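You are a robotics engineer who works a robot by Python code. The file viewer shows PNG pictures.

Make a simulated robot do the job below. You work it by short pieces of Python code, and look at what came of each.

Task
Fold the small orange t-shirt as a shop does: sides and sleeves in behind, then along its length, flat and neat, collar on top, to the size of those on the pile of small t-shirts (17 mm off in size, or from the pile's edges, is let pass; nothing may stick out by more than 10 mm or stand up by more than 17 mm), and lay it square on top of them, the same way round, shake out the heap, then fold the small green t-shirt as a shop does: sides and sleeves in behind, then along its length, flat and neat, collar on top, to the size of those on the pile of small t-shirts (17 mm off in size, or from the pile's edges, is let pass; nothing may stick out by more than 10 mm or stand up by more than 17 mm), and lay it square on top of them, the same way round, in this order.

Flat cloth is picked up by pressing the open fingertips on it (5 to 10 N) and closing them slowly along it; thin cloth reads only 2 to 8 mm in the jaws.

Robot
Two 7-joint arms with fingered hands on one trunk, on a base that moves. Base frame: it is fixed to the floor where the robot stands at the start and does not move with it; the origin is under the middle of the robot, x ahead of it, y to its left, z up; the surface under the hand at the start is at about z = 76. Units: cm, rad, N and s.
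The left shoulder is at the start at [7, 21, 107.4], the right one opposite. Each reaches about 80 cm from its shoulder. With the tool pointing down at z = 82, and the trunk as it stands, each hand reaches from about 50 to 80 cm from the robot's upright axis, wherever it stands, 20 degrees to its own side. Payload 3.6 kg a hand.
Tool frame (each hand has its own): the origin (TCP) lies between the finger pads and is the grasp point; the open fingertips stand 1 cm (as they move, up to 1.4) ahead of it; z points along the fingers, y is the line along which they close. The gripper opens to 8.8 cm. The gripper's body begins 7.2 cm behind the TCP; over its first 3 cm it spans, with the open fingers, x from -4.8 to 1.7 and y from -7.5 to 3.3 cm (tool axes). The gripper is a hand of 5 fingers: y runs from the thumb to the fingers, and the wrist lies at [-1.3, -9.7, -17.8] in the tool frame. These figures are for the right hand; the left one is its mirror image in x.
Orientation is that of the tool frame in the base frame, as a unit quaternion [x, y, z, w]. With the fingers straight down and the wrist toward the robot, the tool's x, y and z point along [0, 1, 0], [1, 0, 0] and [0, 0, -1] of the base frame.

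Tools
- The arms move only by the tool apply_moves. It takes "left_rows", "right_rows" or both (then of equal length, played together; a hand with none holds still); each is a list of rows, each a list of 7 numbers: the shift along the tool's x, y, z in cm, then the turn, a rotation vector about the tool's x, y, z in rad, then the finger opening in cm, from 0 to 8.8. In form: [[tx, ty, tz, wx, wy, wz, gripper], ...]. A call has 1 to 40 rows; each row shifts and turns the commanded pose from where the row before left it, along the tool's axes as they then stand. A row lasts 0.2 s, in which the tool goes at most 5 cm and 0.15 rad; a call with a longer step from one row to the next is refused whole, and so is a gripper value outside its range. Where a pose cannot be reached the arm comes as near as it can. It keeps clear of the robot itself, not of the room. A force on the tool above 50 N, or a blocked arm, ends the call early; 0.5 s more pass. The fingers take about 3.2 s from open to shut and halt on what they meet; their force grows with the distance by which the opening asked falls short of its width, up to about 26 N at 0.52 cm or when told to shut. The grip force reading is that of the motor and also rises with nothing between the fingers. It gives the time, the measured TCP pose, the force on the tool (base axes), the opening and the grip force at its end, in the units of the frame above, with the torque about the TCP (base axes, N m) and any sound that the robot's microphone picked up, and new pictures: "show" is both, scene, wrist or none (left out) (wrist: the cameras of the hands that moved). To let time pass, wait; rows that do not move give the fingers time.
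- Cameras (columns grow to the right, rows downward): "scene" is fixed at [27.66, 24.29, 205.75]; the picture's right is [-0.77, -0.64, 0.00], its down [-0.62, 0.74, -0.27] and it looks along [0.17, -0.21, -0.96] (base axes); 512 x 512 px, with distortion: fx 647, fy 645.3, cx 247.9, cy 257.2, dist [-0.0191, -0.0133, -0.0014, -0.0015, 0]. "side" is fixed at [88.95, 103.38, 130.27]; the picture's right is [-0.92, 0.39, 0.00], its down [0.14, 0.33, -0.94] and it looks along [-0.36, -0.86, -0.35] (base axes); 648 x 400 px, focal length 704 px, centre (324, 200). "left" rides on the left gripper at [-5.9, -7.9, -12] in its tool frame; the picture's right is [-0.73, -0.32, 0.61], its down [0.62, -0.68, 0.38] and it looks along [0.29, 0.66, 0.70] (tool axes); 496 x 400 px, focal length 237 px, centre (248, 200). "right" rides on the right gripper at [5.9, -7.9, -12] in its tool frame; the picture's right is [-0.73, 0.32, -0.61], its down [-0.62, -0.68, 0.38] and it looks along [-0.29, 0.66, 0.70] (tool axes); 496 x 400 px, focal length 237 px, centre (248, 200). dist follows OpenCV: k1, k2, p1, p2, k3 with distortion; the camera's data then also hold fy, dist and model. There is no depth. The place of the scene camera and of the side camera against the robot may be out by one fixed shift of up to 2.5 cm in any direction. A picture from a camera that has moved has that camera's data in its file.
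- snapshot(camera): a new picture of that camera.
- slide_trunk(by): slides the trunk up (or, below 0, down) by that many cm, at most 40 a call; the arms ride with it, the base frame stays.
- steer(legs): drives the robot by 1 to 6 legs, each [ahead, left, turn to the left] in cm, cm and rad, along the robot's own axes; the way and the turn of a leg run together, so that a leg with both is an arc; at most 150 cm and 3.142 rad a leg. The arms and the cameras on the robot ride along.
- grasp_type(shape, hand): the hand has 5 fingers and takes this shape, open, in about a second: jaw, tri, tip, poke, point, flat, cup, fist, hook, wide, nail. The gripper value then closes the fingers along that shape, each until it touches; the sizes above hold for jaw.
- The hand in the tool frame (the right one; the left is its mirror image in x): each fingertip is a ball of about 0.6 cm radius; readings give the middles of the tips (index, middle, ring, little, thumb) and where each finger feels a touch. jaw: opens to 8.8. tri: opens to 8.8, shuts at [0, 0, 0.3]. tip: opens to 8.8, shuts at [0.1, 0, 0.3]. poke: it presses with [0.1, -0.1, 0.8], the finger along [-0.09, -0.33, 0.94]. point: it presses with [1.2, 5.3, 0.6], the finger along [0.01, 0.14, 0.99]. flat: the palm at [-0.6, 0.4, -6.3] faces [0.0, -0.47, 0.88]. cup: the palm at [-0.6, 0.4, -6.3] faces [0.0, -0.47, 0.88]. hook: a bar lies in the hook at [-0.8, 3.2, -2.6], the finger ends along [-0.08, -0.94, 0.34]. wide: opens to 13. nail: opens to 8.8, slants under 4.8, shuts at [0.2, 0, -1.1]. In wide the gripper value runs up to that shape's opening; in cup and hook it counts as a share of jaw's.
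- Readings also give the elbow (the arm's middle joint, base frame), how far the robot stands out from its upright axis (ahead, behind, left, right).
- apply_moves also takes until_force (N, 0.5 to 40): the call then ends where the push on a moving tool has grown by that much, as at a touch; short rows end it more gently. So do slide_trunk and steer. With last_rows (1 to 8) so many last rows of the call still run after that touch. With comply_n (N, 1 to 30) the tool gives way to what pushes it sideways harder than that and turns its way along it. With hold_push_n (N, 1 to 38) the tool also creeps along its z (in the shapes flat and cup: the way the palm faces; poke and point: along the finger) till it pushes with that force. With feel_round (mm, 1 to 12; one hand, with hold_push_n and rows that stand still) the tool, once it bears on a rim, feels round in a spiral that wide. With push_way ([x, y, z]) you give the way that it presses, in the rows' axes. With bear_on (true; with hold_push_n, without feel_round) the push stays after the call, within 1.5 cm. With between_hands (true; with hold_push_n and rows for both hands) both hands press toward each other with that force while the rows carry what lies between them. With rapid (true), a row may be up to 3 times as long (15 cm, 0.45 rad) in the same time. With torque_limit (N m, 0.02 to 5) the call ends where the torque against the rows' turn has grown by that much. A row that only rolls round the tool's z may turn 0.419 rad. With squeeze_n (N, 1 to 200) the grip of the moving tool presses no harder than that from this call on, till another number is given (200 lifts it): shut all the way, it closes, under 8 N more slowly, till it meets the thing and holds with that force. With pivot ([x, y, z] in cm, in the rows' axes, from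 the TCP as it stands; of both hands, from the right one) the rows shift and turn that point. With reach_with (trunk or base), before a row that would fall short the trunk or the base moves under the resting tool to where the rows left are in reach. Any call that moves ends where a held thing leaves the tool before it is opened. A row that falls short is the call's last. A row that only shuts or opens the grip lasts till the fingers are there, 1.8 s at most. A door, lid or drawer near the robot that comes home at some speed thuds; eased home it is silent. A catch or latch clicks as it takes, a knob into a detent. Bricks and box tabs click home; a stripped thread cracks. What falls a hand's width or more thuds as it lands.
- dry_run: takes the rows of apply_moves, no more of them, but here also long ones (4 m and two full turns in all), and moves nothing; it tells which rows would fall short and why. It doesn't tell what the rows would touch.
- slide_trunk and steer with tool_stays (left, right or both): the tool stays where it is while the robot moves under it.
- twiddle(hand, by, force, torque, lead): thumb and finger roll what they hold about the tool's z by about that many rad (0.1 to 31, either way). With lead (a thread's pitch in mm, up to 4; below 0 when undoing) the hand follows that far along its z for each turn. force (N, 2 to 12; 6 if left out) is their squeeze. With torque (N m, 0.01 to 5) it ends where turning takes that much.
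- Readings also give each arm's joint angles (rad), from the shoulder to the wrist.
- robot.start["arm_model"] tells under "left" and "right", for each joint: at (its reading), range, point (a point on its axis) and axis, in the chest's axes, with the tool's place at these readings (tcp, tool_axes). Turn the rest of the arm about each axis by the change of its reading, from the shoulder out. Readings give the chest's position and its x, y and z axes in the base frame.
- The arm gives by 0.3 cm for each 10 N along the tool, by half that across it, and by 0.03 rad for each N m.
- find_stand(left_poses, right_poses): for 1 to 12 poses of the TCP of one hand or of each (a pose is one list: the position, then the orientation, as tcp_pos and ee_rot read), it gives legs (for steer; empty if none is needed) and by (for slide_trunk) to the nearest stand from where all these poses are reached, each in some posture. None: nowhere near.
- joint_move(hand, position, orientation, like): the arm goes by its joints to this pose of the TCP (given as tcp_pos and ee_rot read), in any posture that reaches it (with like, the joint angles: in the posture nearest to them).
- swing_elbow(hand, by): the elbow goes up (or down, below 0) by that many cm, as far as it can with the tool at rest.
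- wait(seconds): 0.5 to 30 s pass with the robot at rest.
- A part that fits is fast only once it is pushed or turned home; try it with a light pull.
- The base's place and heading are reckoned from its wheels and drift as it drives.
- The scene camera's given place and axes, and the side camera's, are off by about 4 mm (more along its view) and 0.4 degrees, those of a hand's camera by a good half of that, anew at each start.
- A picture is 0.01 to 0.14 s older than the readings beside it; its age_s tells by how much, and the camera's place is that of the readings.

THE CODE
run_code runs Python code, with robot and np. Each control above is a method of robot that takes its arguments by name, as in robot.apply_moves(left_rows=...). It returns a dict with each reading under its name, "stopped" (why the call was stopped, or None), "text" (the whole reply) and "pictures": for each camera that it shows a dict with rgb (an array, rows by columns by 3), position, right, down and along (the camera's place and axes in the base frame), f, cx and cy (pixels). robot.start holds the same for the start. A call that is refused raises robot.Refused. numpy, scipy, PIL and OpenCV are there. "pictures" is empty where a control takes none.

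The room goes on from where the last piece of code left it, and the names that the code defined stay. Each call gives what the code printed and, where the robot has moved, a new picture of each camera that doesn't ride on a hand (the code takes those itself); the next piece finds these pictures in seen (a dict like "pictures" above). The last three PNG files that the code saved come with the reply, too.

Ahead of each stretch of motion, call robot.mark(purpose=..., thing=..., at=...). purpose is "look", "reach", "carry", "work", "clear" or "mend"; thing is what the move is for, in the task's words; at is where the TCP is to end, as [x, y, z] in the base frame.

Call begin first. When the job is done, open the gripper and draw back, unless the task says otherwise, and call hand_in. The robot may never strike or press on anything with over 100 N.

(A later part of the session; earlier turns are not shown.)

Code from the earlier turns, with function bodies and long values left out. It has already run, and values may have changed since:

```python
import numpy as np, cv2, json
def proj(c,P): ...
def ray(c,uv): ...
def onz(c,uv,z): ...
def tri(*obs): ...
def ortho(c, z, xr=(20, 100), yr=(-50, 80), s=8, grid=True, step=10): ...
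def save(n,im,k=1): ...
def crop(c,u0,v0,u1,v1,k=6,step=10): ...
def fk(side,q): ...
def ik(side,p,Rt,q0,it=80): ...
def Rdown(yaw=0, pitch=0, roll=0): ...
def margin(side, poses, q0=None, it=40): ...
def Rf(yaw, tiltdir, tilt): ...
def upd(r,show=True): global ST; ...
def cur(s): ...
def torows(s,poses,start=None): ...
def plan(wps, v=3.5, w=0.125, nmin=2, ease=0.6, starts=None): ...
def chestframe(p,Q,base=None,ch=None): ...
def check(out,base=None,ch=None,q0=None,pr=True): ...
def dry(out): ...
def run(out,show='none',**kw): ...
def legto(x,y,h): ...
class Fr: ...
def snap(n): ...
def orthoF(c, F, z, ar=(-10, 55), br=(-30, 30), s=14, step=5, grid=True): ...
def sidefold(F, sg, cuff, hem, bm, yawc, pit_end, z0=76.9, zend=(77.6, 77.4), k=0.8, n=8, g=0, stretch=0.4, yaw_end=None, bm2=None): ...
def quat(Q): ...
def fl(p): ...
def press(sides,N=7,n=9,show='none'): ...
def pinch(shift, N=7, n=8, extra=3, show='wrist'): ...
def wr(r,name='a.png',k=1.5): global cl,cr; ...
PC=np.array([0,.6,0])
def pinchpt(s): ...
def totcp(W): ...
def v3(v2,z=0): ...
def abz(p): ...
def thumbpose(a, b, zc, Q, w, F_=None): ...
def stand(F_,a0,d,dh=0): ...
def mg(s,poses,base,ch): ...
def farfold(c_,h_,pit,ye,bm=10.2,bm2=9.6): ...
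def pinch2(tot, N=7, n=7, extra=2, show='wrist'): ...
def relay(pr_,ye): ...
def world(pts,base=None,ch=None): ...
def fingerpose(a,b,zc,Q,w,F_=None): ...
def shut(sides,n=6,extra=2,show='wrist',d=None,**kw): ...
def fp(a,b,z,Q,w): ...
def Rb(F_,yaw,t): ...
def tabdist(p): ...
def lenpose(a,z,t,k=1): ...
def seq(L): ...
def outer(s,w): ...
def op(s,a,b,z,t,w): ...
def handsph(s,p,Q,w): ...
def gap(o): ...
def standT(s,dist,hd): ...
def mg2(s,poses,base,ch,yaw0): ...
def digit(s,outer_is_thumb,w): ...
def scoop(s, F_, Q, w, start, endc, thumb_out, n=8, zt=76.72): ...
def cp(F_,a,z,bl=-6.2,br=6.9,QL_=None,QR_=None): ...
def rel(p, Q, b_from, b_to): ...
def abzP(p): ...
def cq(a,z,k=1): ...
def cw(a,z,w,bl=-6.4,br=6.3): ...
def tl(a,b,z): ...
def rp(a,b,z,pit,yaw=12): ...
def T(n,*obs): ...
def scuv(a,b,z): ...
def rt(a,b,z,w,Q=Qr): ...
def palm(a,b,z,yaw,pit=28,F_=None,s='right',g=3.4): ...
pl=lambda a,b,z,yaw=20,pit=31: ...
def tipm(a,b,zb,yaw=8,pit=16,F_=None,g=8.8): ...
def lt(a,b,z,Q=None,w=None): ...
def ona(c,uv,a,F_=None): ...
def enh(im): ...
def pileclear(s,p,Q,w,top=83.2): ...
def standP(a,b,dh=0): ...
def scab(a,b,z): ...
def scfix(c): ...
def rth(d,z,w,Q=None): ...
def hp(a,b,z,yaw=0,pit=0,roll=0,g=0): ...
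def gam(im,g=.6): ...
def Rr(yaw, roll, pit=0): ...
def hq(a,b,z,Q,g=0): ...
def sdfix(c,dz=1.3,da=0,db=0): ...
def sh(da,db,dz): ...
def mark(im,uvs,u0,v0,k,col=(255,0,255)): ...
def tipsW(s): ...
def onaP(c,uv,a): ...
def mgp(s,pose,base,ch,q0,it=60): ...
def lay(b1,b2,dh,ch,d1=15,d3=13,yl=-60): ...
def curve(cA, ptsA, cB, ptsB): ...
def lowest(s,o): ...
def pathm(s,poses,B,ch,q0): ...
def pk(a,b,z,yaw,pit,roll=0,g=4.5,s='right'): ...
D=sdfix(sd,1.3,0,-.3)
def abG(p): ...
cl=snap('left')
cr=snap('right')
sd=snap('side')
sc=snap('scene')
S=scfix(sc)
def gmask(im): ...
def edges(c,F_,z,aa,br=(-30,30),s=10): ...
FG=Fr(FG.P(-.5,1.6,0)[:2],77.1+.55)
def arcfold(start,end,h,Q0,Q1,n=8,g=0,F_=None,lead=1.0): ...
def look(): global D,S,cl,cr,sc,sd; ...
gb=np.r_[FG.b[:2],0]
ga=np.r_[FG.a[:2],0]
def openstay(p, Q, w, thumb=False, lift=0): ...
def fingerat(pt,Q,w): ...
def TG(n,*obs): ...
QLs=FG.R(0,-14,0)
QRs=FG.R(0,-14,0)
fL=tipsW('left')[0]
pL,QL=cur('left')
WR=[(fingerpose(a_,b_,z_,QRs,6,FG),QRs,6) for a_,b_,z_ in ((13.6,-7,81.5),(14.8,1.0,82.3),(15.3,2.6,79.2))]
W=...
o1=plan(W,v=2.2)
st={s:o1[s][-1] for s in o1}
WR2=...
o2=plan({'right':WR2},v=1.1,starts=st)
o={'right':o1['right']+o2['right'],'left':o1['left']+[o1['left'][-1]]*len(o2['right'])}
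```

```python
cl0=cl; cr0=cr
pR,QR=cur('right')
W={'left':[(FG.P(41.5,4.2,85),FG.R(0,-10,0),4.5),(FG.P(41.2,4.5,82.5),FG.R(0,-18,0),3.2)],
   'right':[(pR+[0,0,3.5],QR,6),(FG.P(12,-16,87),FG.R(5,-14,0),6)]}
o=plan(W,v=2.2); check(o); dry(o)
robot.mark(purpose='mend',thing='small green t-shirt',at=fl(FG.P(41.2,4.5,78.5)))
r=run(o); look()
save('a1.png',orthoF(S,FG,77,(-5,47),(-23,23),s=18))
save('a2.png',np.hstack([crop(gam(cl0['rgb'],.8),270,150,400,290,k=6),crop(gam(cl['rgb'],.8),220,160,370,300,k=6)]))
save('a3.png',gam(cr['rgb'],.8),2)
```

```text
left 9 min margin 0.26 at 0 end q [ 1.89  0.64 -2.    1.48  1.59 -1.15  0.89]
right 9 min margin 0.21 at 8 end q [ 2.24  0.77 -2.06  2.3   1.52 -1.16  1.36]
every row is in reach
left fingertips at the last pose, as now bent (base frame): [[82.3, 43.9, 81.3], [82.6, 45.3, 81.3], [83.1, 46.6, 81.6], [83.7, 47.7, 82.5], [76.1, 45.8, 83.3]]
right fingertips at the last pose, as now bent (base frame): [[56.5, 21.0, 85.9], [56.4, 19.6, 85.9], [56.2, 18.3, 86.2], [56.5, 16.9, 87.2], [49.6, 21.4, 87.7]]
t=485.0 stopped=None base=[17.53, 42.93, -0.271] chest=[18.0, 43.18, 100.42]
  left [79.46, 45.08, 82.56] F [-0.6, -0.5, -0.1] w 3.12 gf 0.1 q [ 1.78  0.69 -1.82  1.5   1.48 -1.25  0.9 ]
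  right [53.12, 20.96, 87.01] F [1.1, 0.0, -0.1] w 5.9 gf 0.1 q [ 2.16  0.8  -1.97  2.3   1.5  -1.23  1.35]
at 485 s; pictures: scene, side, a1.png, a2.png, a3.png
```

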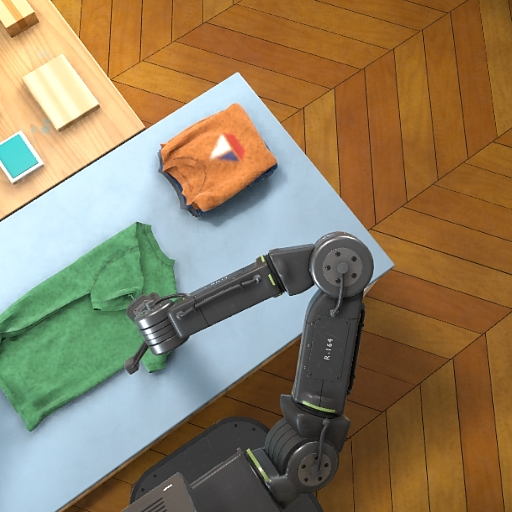

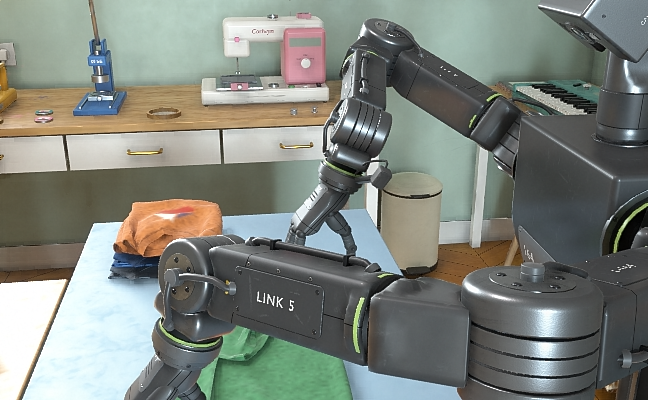

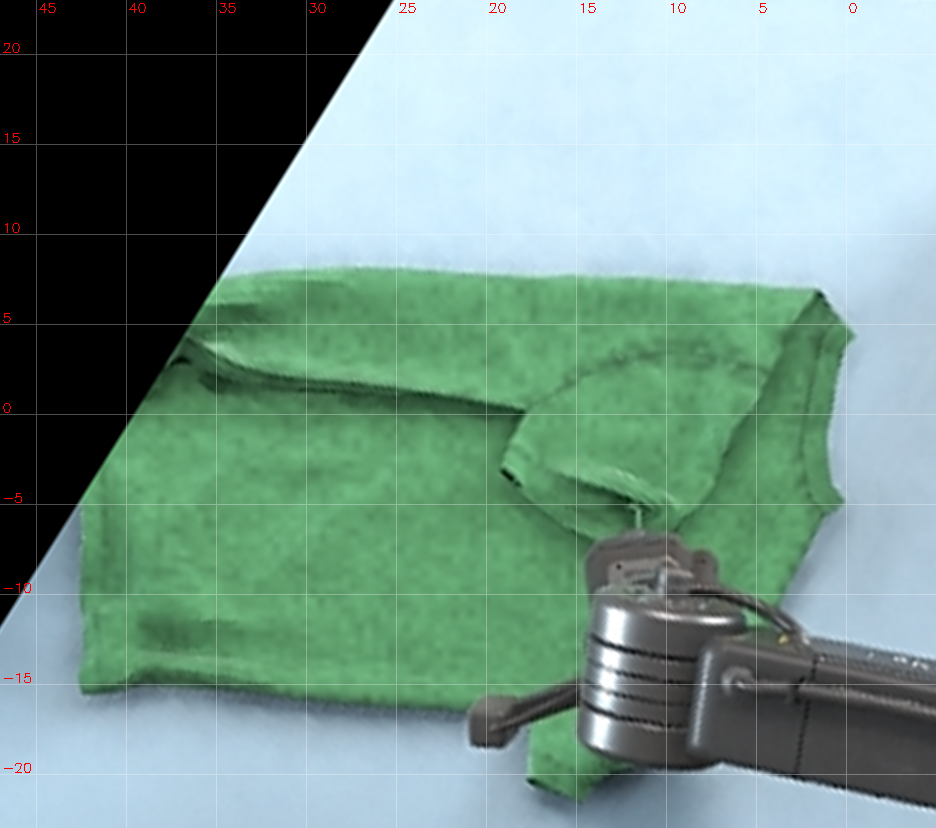

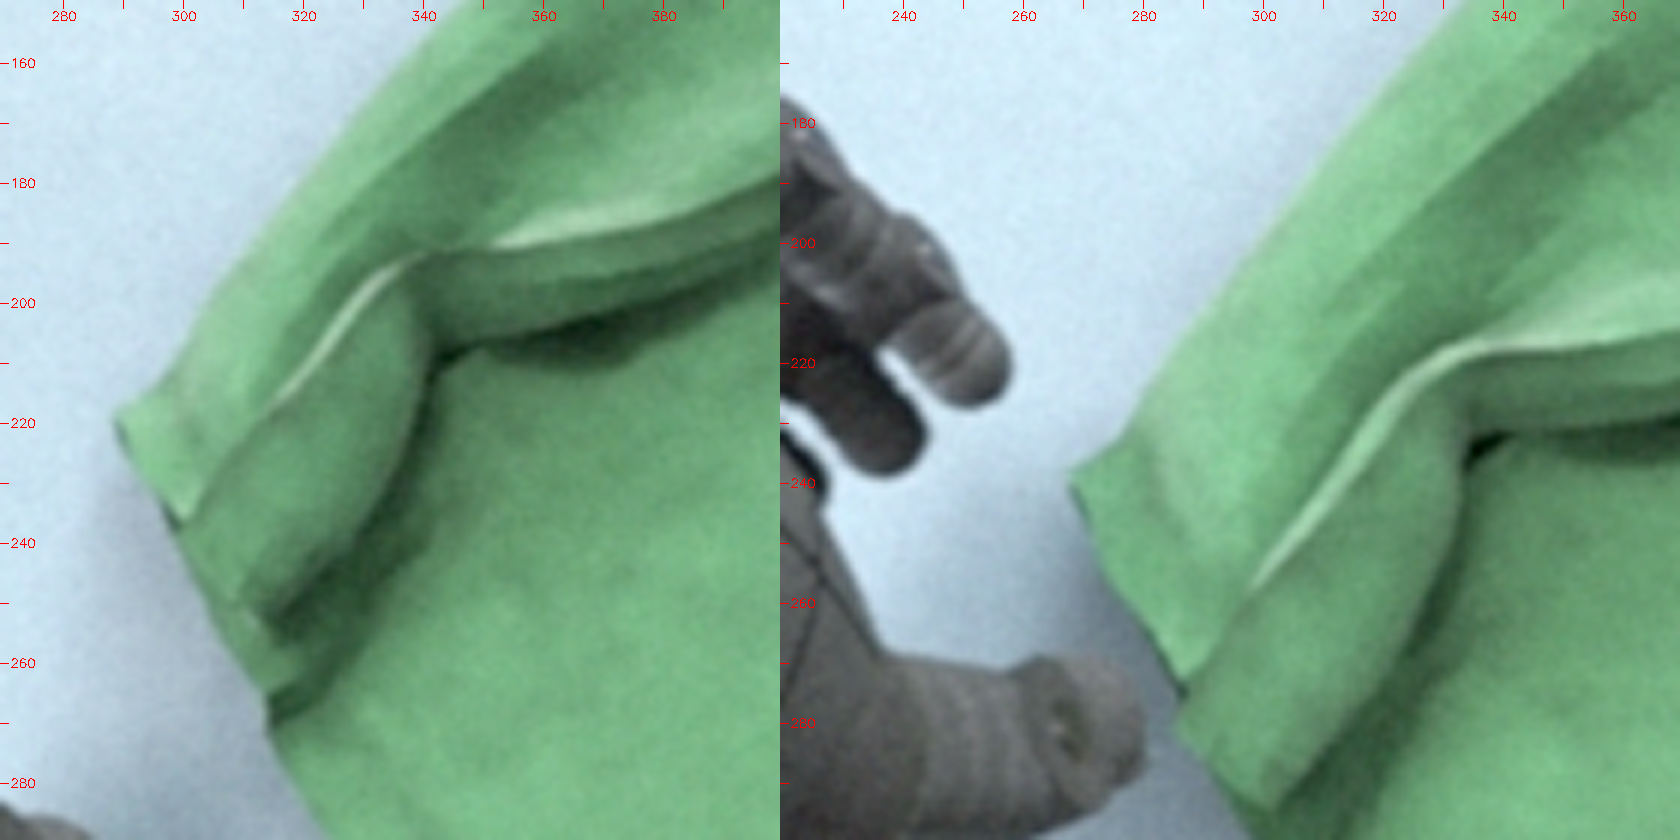

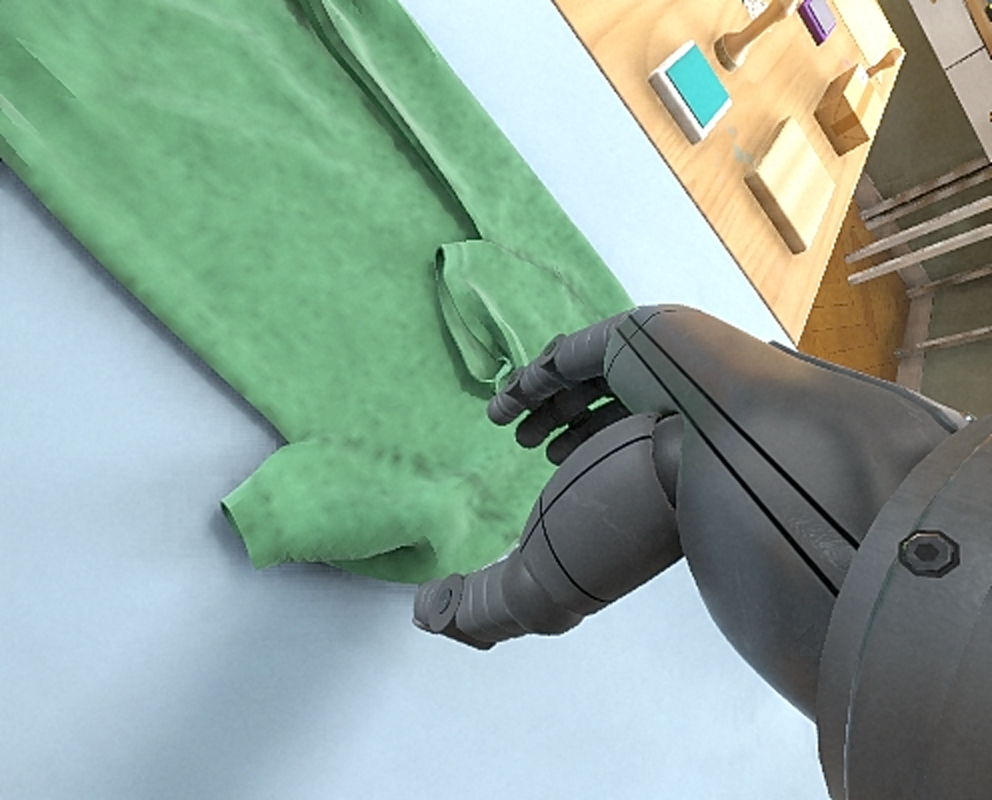

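```python
TG('outer',(cl0,(288.5,219)),(cl,(267.5,238.5)))
TG('rim hem',(cl0,(299,238)),(cl,(286,277)))
TG('inner',(cl0,(316,255)),(cl,(301,294)))
TG('rim apex',(cl0,(340,191)),(cl,(332,217)))
TG('notch',(cl0,(342,210)),(cl,(334,236)))
TG('rim mid',(cl0,(315,216)),(cl,(298,258)))
save('a1.png',crop(gam(cr['rgb'],.8),205,105,285,215,k=9))
save('a2.png',crop(gam(sc['rgb'],.8),80,270,150,325,k=12))
```

```text
outer [42.39  6.11 76.33] [0.01 0.01]
rim hem [41.68  2.21 79.58] [0.05 0.05]
inner [41.74  0.66 78.07] [0.15 0.15]
rim apex [36.45  3.78 79.  ] [0.06 0.06]
notch [37.36  2.83 77.51] [0.02 0.02]
rim mid [39.46  2.51 80.94] [0.25 0.25]
at 485 s; pictures: a1.png, a2.png
```

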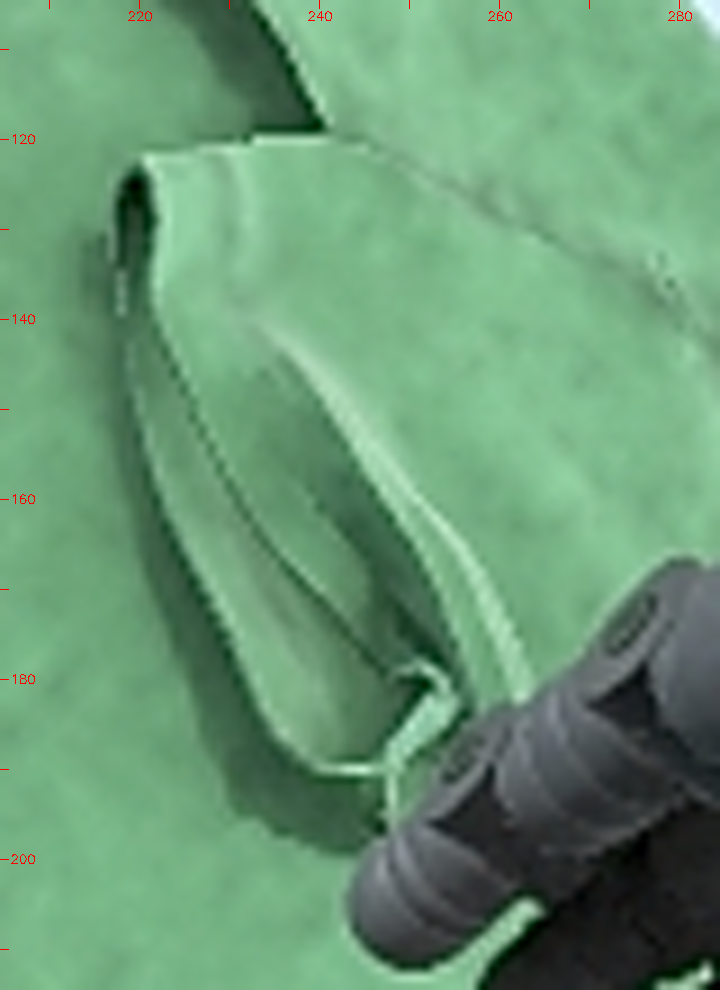

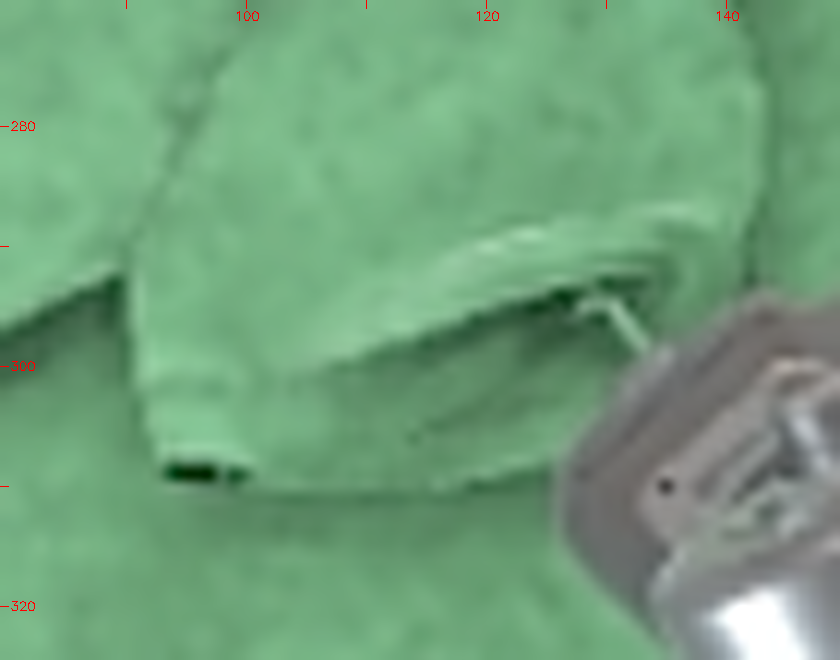

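```python
cl1=cl
Qg=FG.R(0,5,0)
W={'left':[(FG.P(40.4,2.6,81.3),FG.R(0,-3,0),3.0),(FG.P(40.4,2.3,79.0),Qg,3.0)]}
o=plan(W,v=1.5); check(o); dry(o)
r=run(o); cl=snap('left')
print([abG(t).round(1).tolist() for t in tipsW('left')])
save('a2.png',crop(gam(cl['rgb'],.8),200,150,370,320,k=6))
```

```text
left 6 min margin 0.26 at 0 end q [ 1.71  0.84 -1.9   1.93  0.84 -1.1   1.41]
every row is in reach
left fingertips at the last pose, as now bent (base frame): [[79.1, 43.9, 78.9], [79.4, 45.3, 78.9], [79.8, 46.6, 79.2], [80.1, 47.8, 80.2], [74.8, 45.3, 78.5]]
t=486.7 stopped=None base=[17.53, 42.93, -0.271] chest=[17.98, 43.19, 100.3]
  left [77.03, 44.88, 78.99] F [-0.1, -0.8, 0.4] w 3.02 gf 0.0 q [ 1.75  0.84 -1.93  1.95  0.84 -1.1   1.44]
  right [53.13, 20.97, 87.02] F [1.2, 0.0, 0.0] w 5.9 gf 0.0 q [ 2.16  0.8  -1.97  2.3   1.5  -1.23  1.34]
[[40.0, 4.4, 78.9], [41.3, 4.4, 78.9], [42.8, 4.4, 79.2], [44.0, 4.6, 80.2], [40.4, 0.1, 78.5]]
at 487 s; pictures: scene, side, a2.png
```

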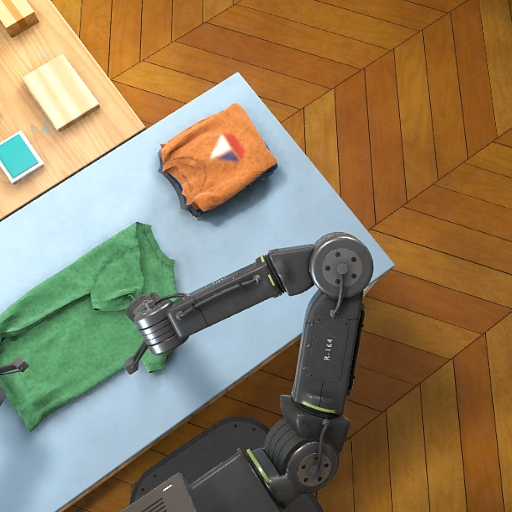

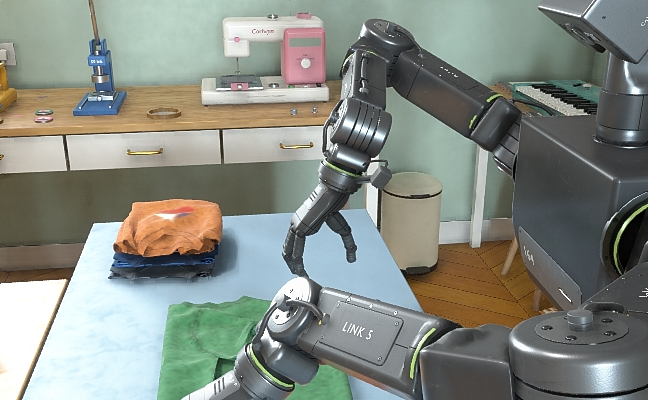

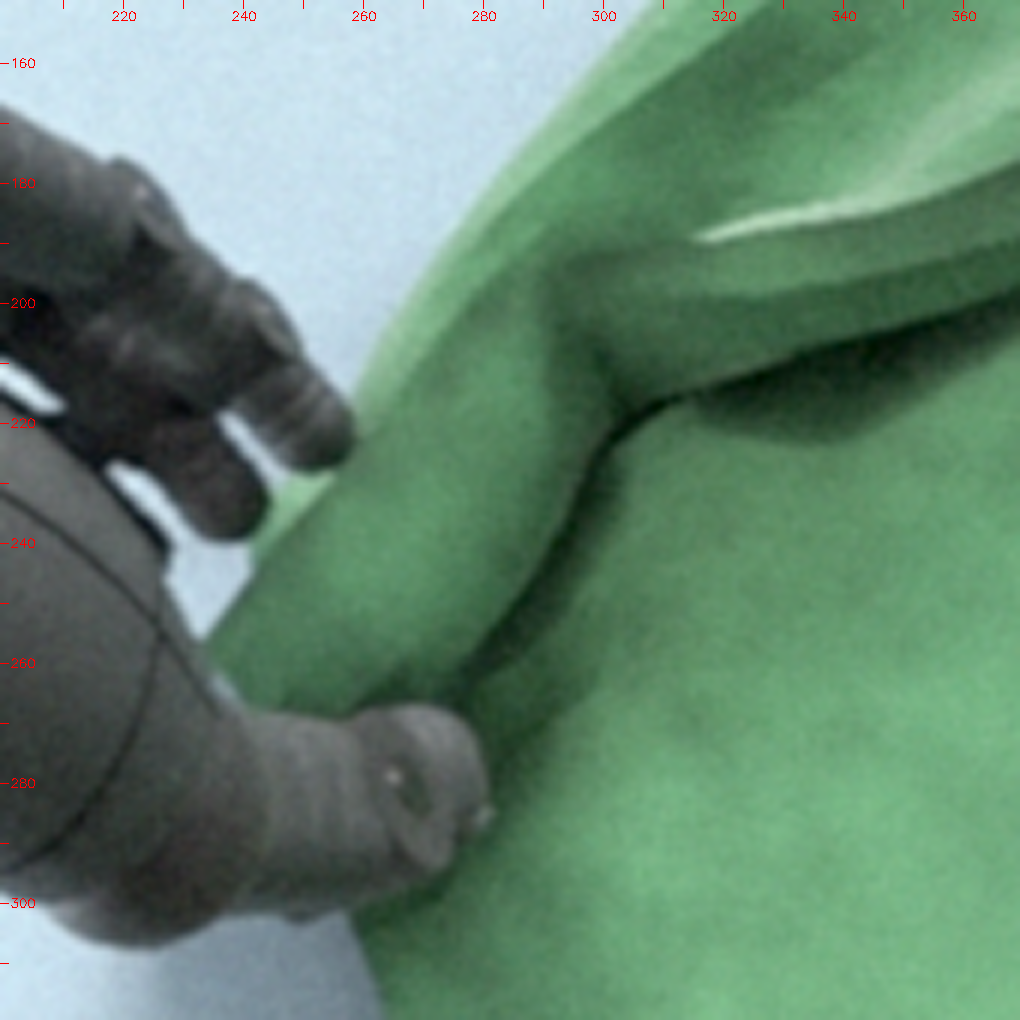

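```python
TG('rim hem',(cl1,(286,277)),(cl,(233,257)),(cl0,(299,238)))
TG('notch',(cl1,(334,236)),(cl,(304,220)),(cl0,(342,210)))
TG('rim apex',(cl1,(332,217)),(cl,(293,193)),(cl0,(340,191)))
TG('inner',(cl1,(301,294)),(cl,(275,268)),(cl0,(316,255)))
for q in ((42.4,6.1,76.3),(42.2,5.5,77.2),(42,5,78)): print(proj(cl,FG.P(*q)).round(0),proj(cl1,FG.P(*q)).round(0),proj(cl0,FG.P(*q)).round(0))
def curveG(cA,ptsA,cB,ptsB):
    B=np.array(ptsB,float); tt=np.linspace(0,len(B)-1,200); Bd=np.c_[np.interp(tt,range(len(B)),B[:,0]),np.interp(tt,range(len(B)),B[:,1])]
    for uv in ptsA:
        best=min(((tri((cA,uv),(cB,q))) for q in Bd),key=lambda x:x[1][0])
        print(uv,abG(best[0]).round(1),round(best[1][0],2))
curveG(cl,[(243,244),(257,227),(270,210)],cl1,[(286,277),(298,258),(310,241),(322,224),(332,217)])
```

```text
rim hem [41.72  2.14 79.67] [0.13 0.17 0.05]
notch [37.34  2.91 77.16] [0.08 0.08 0.05]
rim apex [36.48  3.77 78.99] [0.04 0.08 0.1 ]
inner [41.45  0.89 77.46] [0.64 0.95 0.31]
[245. 233.] [268. 239.] [289. 219.]
[241. 233.] [269. 243.] [289. 220.]
[238. 233.] [270. 247.] [290. 221.]
(243, 244) [40.9  2.5 79.6] 0.01
(257, 227) [39.6  3.  79.5] 0.01
(270, 210) [38.3  3.4 79.5] 0.01
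at 487 s; pictures: none, as the robot has not moved
```

```python
r=shut(['left'],n=6,extra=2,show='none',d={'left':-gb*.45+[0,0,-.45]})
p=abG(pinchpt('left')); print(p)
def hg(a,b,z,yaw=0,pit=0,roll=0,g=0): Q=FG.R(yaw,pit,roll); return (FG.P(a,b,z)-Q@PC,Q,g)
W={'left':[hg(40.4,4.5,80.8,0,0),hg(40.5,8,82.3,0,-8),hg(40.6,10.3,82.5,0,-12)]}
o=plan(W,v=1.3); dry(o)
robot.mark(purpose='mend',thing='small green t-shirt',at=fl(W['left'][-1][0]))
r=run(o); look()
save('a2.png',crop(gam(cl['rgb'],.8),200,100,450,380,k=4,step=20)); save('a1.png',orthoF(S,FG,77,(-5,47),(-23,23),s=18))
```

```text
t=488.9 stopped=None base=[17.52, 42.93, -0.271] chest=[17.97, 43.18, 100.3]
  left [76.63, 44.96, 78.58] F [0.5, 0.0, 0.2] w 0.42 gf 26.7 q [ 1.74  0.84 -1.93  1.97  0.82 -1.11  1.45]
  right [53.12, 20.97, 87.02] F [1.0, 0.3, -0.3] w 5.9 gf 0.1 q [ 2.16  0.8  -1.97  2.3   1.5  -1.23  1.34]
[40.43  2.45 78.63]
every row is in reach
left fingertips at the last pose, as now bent (base frame): [[85.1, 42.8, 82.1], [85.0, 44.2, 82.3], [85.1, 45.6, 82.6], [85.7, 46.8, 83.5], [84.2, 43.4, 82.8]]
t=491.5 stopped=None base=[17.52, 42.93, -0.271] chest=[18.0, 43.16, 100.27]
  left [84.34, 43.4, 82.63] F [-0.7, 0.1, -0.8] w 0.31 gf 25.9 q [ 1.77  0.59 -1.84  1.32  1.44 -1.15  0.85]
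  right [53.11, 20.96, 87.02] F [0.9, 0.2, -0.1] w 5.9 gf 0.0 q [ 2.16  0.8  -1.97  2.3   1.5  -1.23  1.34]
at 492 s; pictures: scene, side, a2.png, a1.png
```

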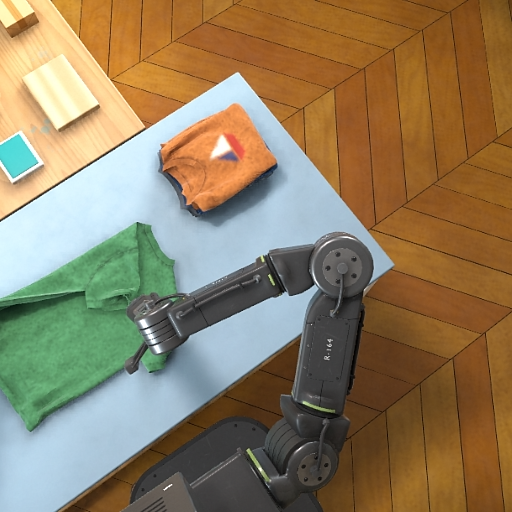

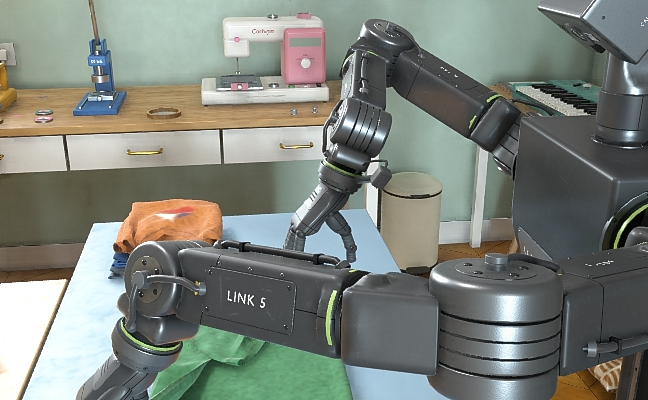

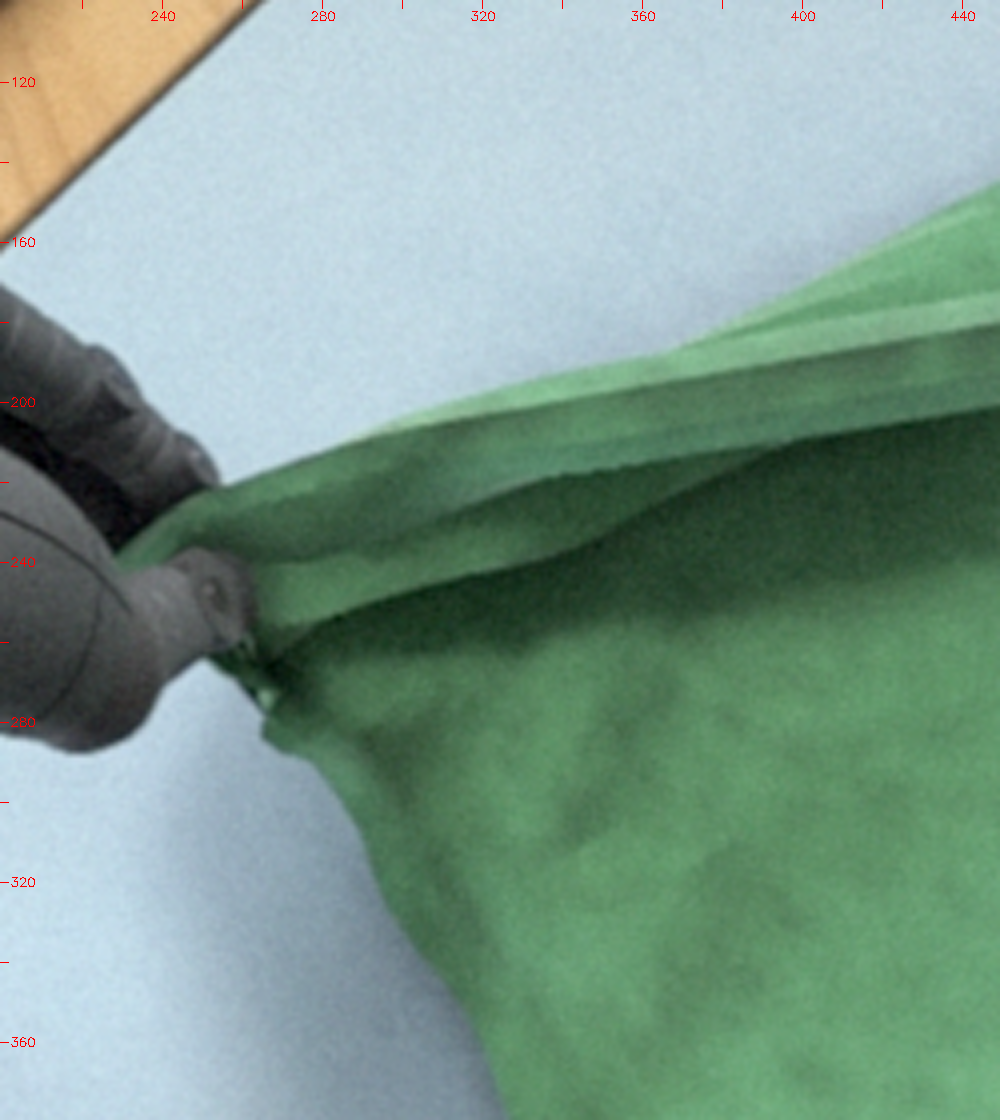

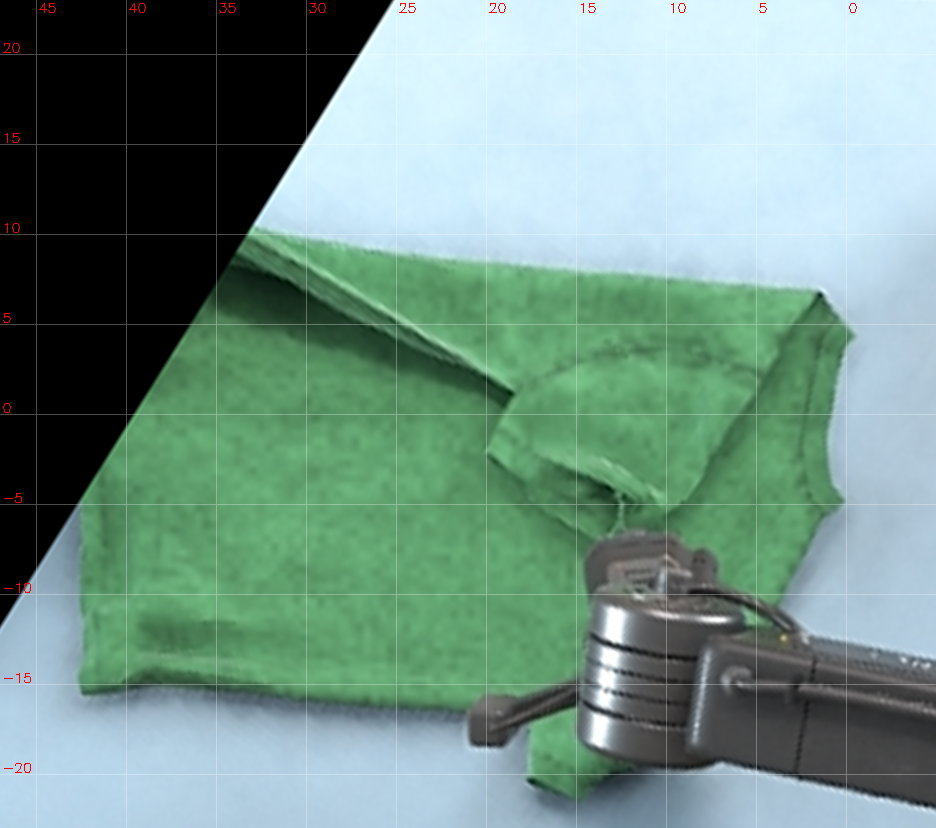

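```python
W={'left':[hg(40.4,7.8,82.9,0,5),hg(40.3,5,81.4,0,24),hg(40.2,3.4,79.0,0,38)]}
o=plan(W,v=1.3); check(o); dry(o); print(lowest('left',o))
robot.mark(purpose='mend',thing='small green t-shirt',at=fl(W['left'][-1][0]))
r=run(o); look()
save('a2.png',crop(gam(cl['rgb'],.8),200,60,496,380,k=3,step=20)); save('a1.png',orthoF(S,FG,77,(-5,47),(-23,23),s=18))
print(edges(S,FG,77,(4,8,12,16,20,24,28,32,34)))
```

```text
left 10 min margin 0.16 at 9 end q [ 1.21  0.92 -1.62  2.11 -0.15 -1.25  1.67]
every row is in reach
left fingertips at the last pose, as now bent (base frame): [[78.4, 43.9, 79.0], [78.4, 45.3, 78.8], [78.2, 46.7, 78.8], [77.9, 48.0, 79.6], [77.5, 44.4, 78.7]]
77.40360407888784
t=494.3 stopped=None base=[17.52, 42.93, -0.271] chest=[17.96, 43.19, 100.3]
  left [77.61, 44.54, 78.64] F [0.9, 1.0, 1.0] w 0.05 gf 26.1 q [ 1.54  0.87 -2.02  2.12 -0.1  -1.29  1.9 ]
  right [53.12, 20.97, 87.01] F [1.3, -0.2, -0.2] w 5.9 gf 0.1 q [ 2.16  0.8  -1.97  2.3   1.5  -1.23  1.34]
[(4, np.float64(-10.7), np.float64(7.1)), (8, np.float64(-7.6), np.float64(7.4)), (12, np.float64(-6.5), np.float64(7.8)), (16, np.float64(-21.1), np.float64(8.1)), (20, np.float64(-15.7), np.float64(8.5)), (24, np.float64(-16.4), np.float64(8.7)), (28, np.float64(-16.1), np.float64(8.9)), (32, np.float64(-15.6), np.float64(8.7)), (34, np.float64(-15.4), np.float64(8.4))]
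at 494 s; pictures: scene, side, a2.png, a1.png
```

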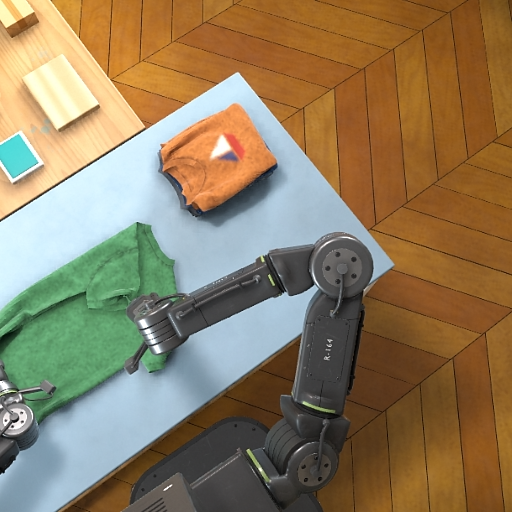

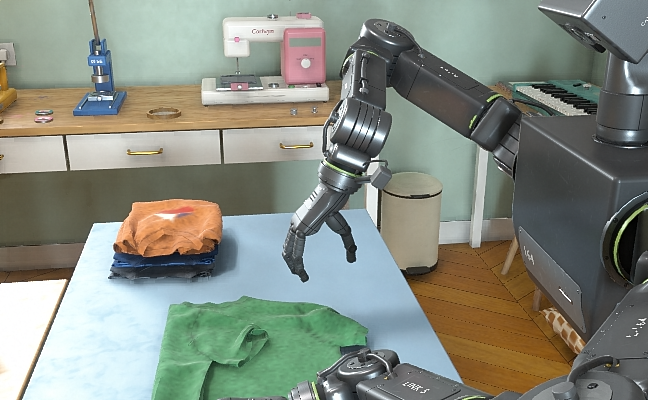

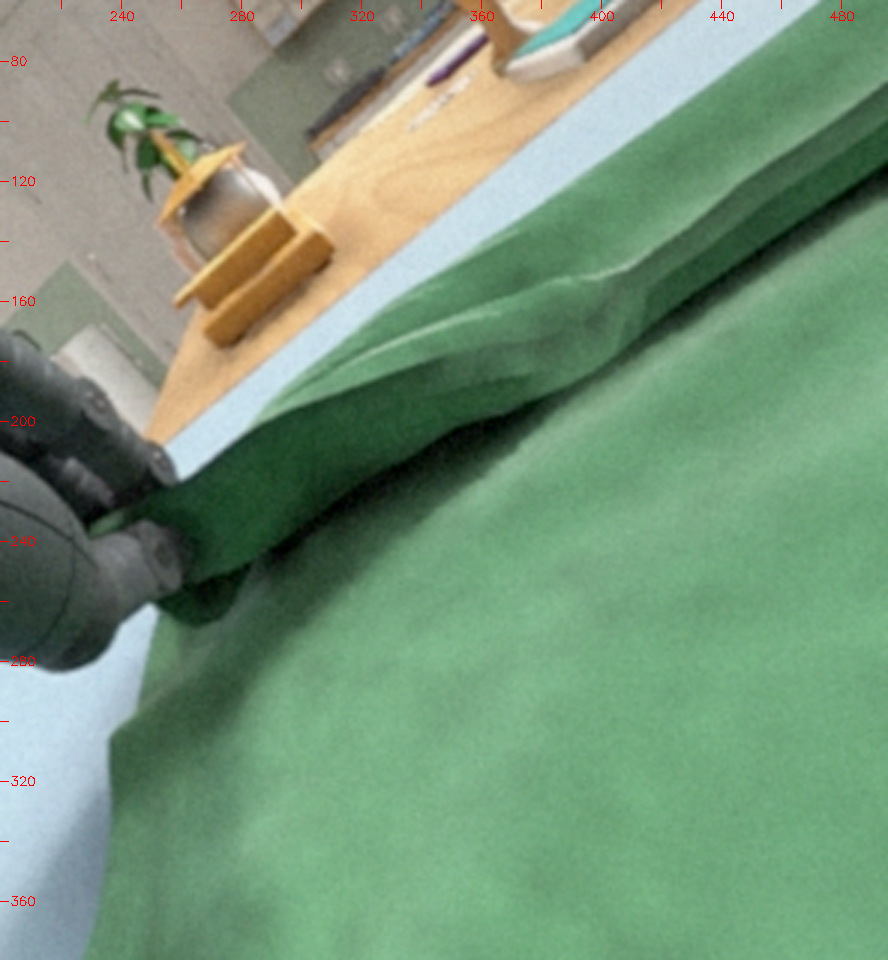

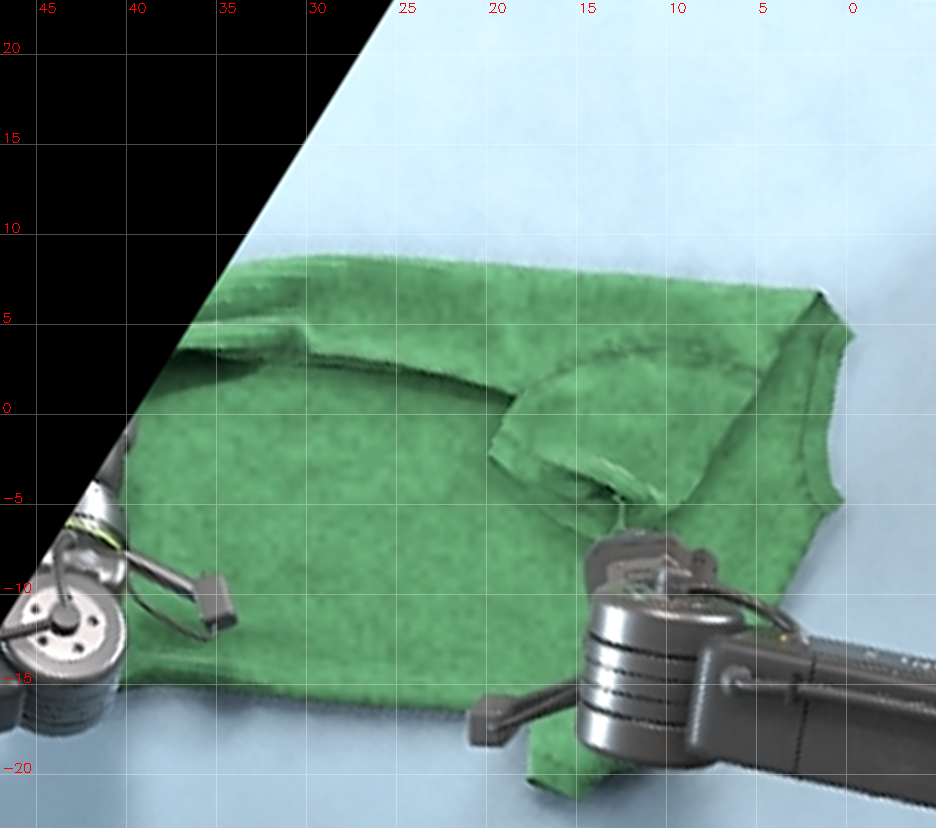

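```python
pL,QL=cur('left'); fL=tipsW('left')[:2].mean(0)-ga*.2; print(abG(fL))
W={'left':[(fingerat(fL+[0,0,.25],FG.R(0,24,0),1.3),FG.R(0,24,0),1.3),(fingerat(fL+[0,0,.3],FG.R(0,5,0),3.2),FG.R(0,5,0),3.2),(fingerat(fL+[0,0,.3],FG.R(0,-8,0),4.5),FG.R(0,-8,0),4.5)]}
o=plan(W,v=1.2)
def lead(o,k=1):
    for s in o:
        g=[x[2] for x in o[s]]; g=g[k:]+g[-1:]*k; o[s]=[(x[0],x[1],w) for x,w in zip(o[s],g)]
    return o
o=lead(o); dry(o); print(lowest('left',o))
r=run(o); cl0=cl; look()
save('a2.png',crop(gam(cl['rgb'],.8),200,100,450,350,k=4,step=20)); save('a1.png',orthoF(S,FG,77,(-5,47),(-23,23),s=18))
print(edges(S,FG,77,(4,8,12,16,20,24,28,32,34)))
```

```text
[40.12  3.77 78.86]
every row is in reach
left fingertips at the last pose, as now bent (base frame): [[76.4, 44.0, 79.3], [76.4, 45.6, 79.5], [76.3, 47.1, 79.9], [76.9, 48.2, 80.8], [75.9, 44.7, 79.9]]
77.29045545104316
t=497.0 stopped=None base=[17.52, 42.93, -0.271] chest=[17.98, 43.18, 100.28]
  left [75.69, 44.8, 79.92] F [0.2, -0.5, -1.0] w 4.32 gf 0.1 q [ 1.83  0.79 -1.94  1.84  1.21 -1.13  1.23]
  right [53.13, 20.96, 87.03] F [0.8, 0.0, 0.1] w 5.9 gf 0.1 q [ 2.16  0.8  -1.97  2.3   1.5  -1.23  1.34]
[(4, np.float64(-10.7), np.float64(7.1)), (8, np.float64(-7.6), np.float64(7.4)), (12, np.float64(-6.5), np.float64(7.9)), (16, np.float64(-21.1), np.float64(8.1)), (20, np.float64(-15.7), np.float64(8.5)), (24, np.float64(-16.4), np.float64(8.8)), (28, np.float64(-16.1), np.float64(9.0)), (32, np.float64(-15.6), np.float64(8.8)), (34, np.float64(-15.4), np.float64(8.5))]
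at 497 s; pictures: scene, side, a2.png, a1.png
```

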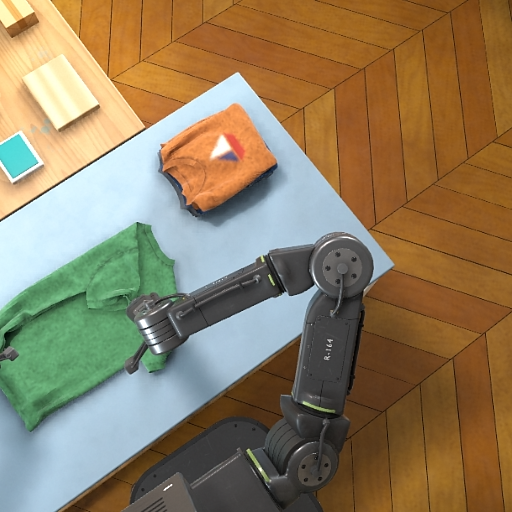

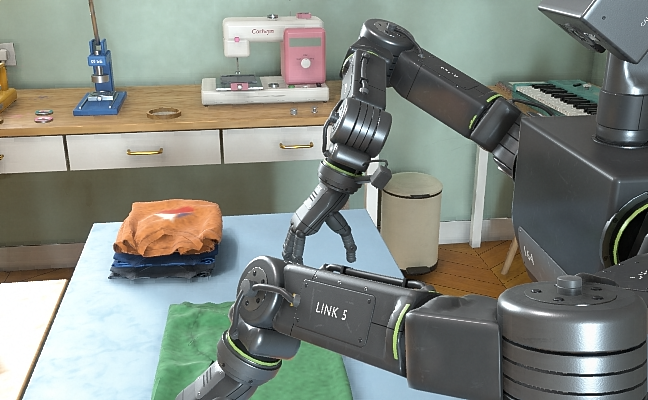

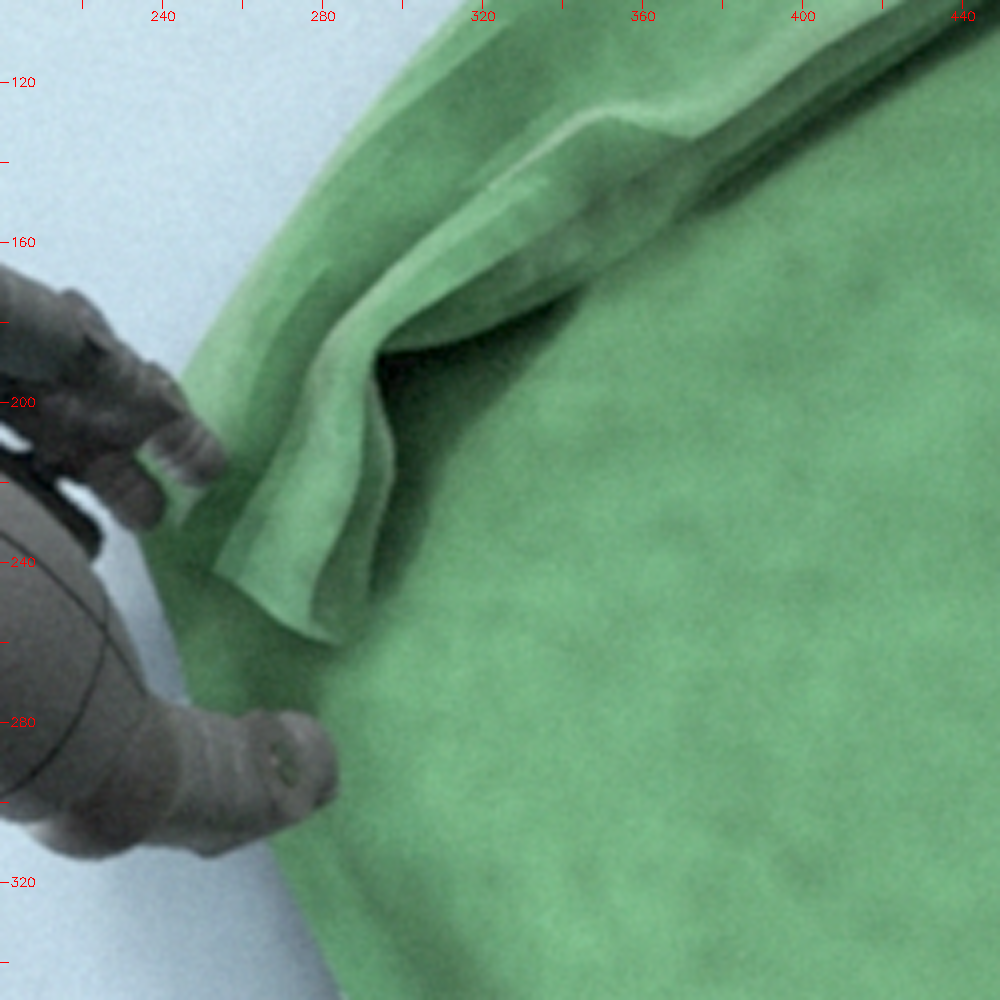

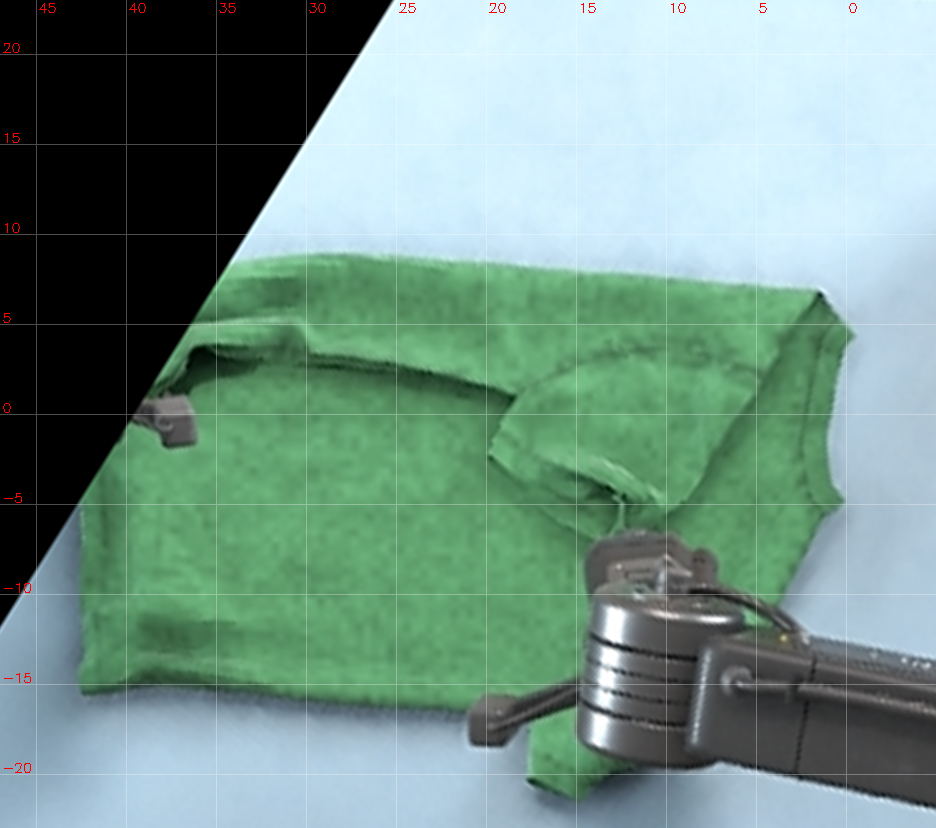

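```python
QLs=FG.R(0,-12,0)
f=lambda a,b,z:(fingerpose(a,b,z,QLs,5,FG),QLs,5)
o1=plan({'left':[f(38.5,5.5,81),f(32.5,6.8,80.6),f(32,6.6,78.4)]},v=2.0); st={'left':o1['left'][-1]}
o2=plan({'left':[f(32.5,4.3,78.3),f(33.4,2.4,77.9),f(34.6,1.3,77.5)]},v=.9,starts=st); st={'left':o2['left'][-1]}
o3=plan({'left':[f(34.7,1.2,80),f(37,-1,86)]},v=2.2,starts=st)
o={'left':o1['left']+o2['left']+o3['left']}; check(o); dry(o)
robot.mark(purpose='mend',thing='small green t-shirt',at=fl(f(34.6,1.3,77.5)[0]))
r=run(o); cl0=cl; look()
save('a2.png',orthoF(cl,FG,77,(20,48),(-12,14),s=30)); save('a1.png',orthoF(S,FG,77,(-5,47),(-23,23),s=18)); save('a3.png',gam(cl['rgb'],.8),2)
print(edges(S,FG,77,(4,8,12,16,20,24,28,32,34)))
```

```text
left 24 min margin 0.24 at 23 end q [ 2.12  0.7  -2.07  1.94  1.5  -1.17  1.28]
every row is in reach
left fingertips at the last pose, as now bent (base frame): [[72.7, 41.8, 86.0], [73.1, 43.1, 85.9], [73.5, 44.5, 86.3], [74.1, 45.7, 87.2], [67.4, 43.5, 87.3]]
t=502.3 stopped=None base=[17.52, 42.93, -0.271] chest=[17.96, 43.19, 100.31]
  left [70.23, 42.87, 86.87] F [-1.4, -0.6, 0.0] w 4.94 gf 0.0 q [ 2.08  0.72 -2.    1.95  1.47 -1.22  1.28]
  right [53.12, 20.96, 87.02] F [1.1, -0.2, 0.1] w 5.9 gf 0.0 q [ 2.16  0.8  -1.97  2.3   1.5  -1.23  1.34]
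[(4, np.float64(-10.7), np.float64(7.1)), (8, np.float64(-7.6), np.float64(7.4)), (12, np.float64(-6.5), np.float64(7.9)), (16, np.float64(-21.0), np.float64(8.1)), (20, np.float64(-15.7), np.float64(8.4)), (24, np.float64(-16.4), np.float64(8.7)), (28, np.float64(-16.1), np.float64(8.6)), (32, np.float64(-15.6), np.float64(8.5)), (34, np.float64(-15.4), np.float64(8.3))]
at 502 s; pictures: scene, side, a2.png, a1.png, a3.png
```

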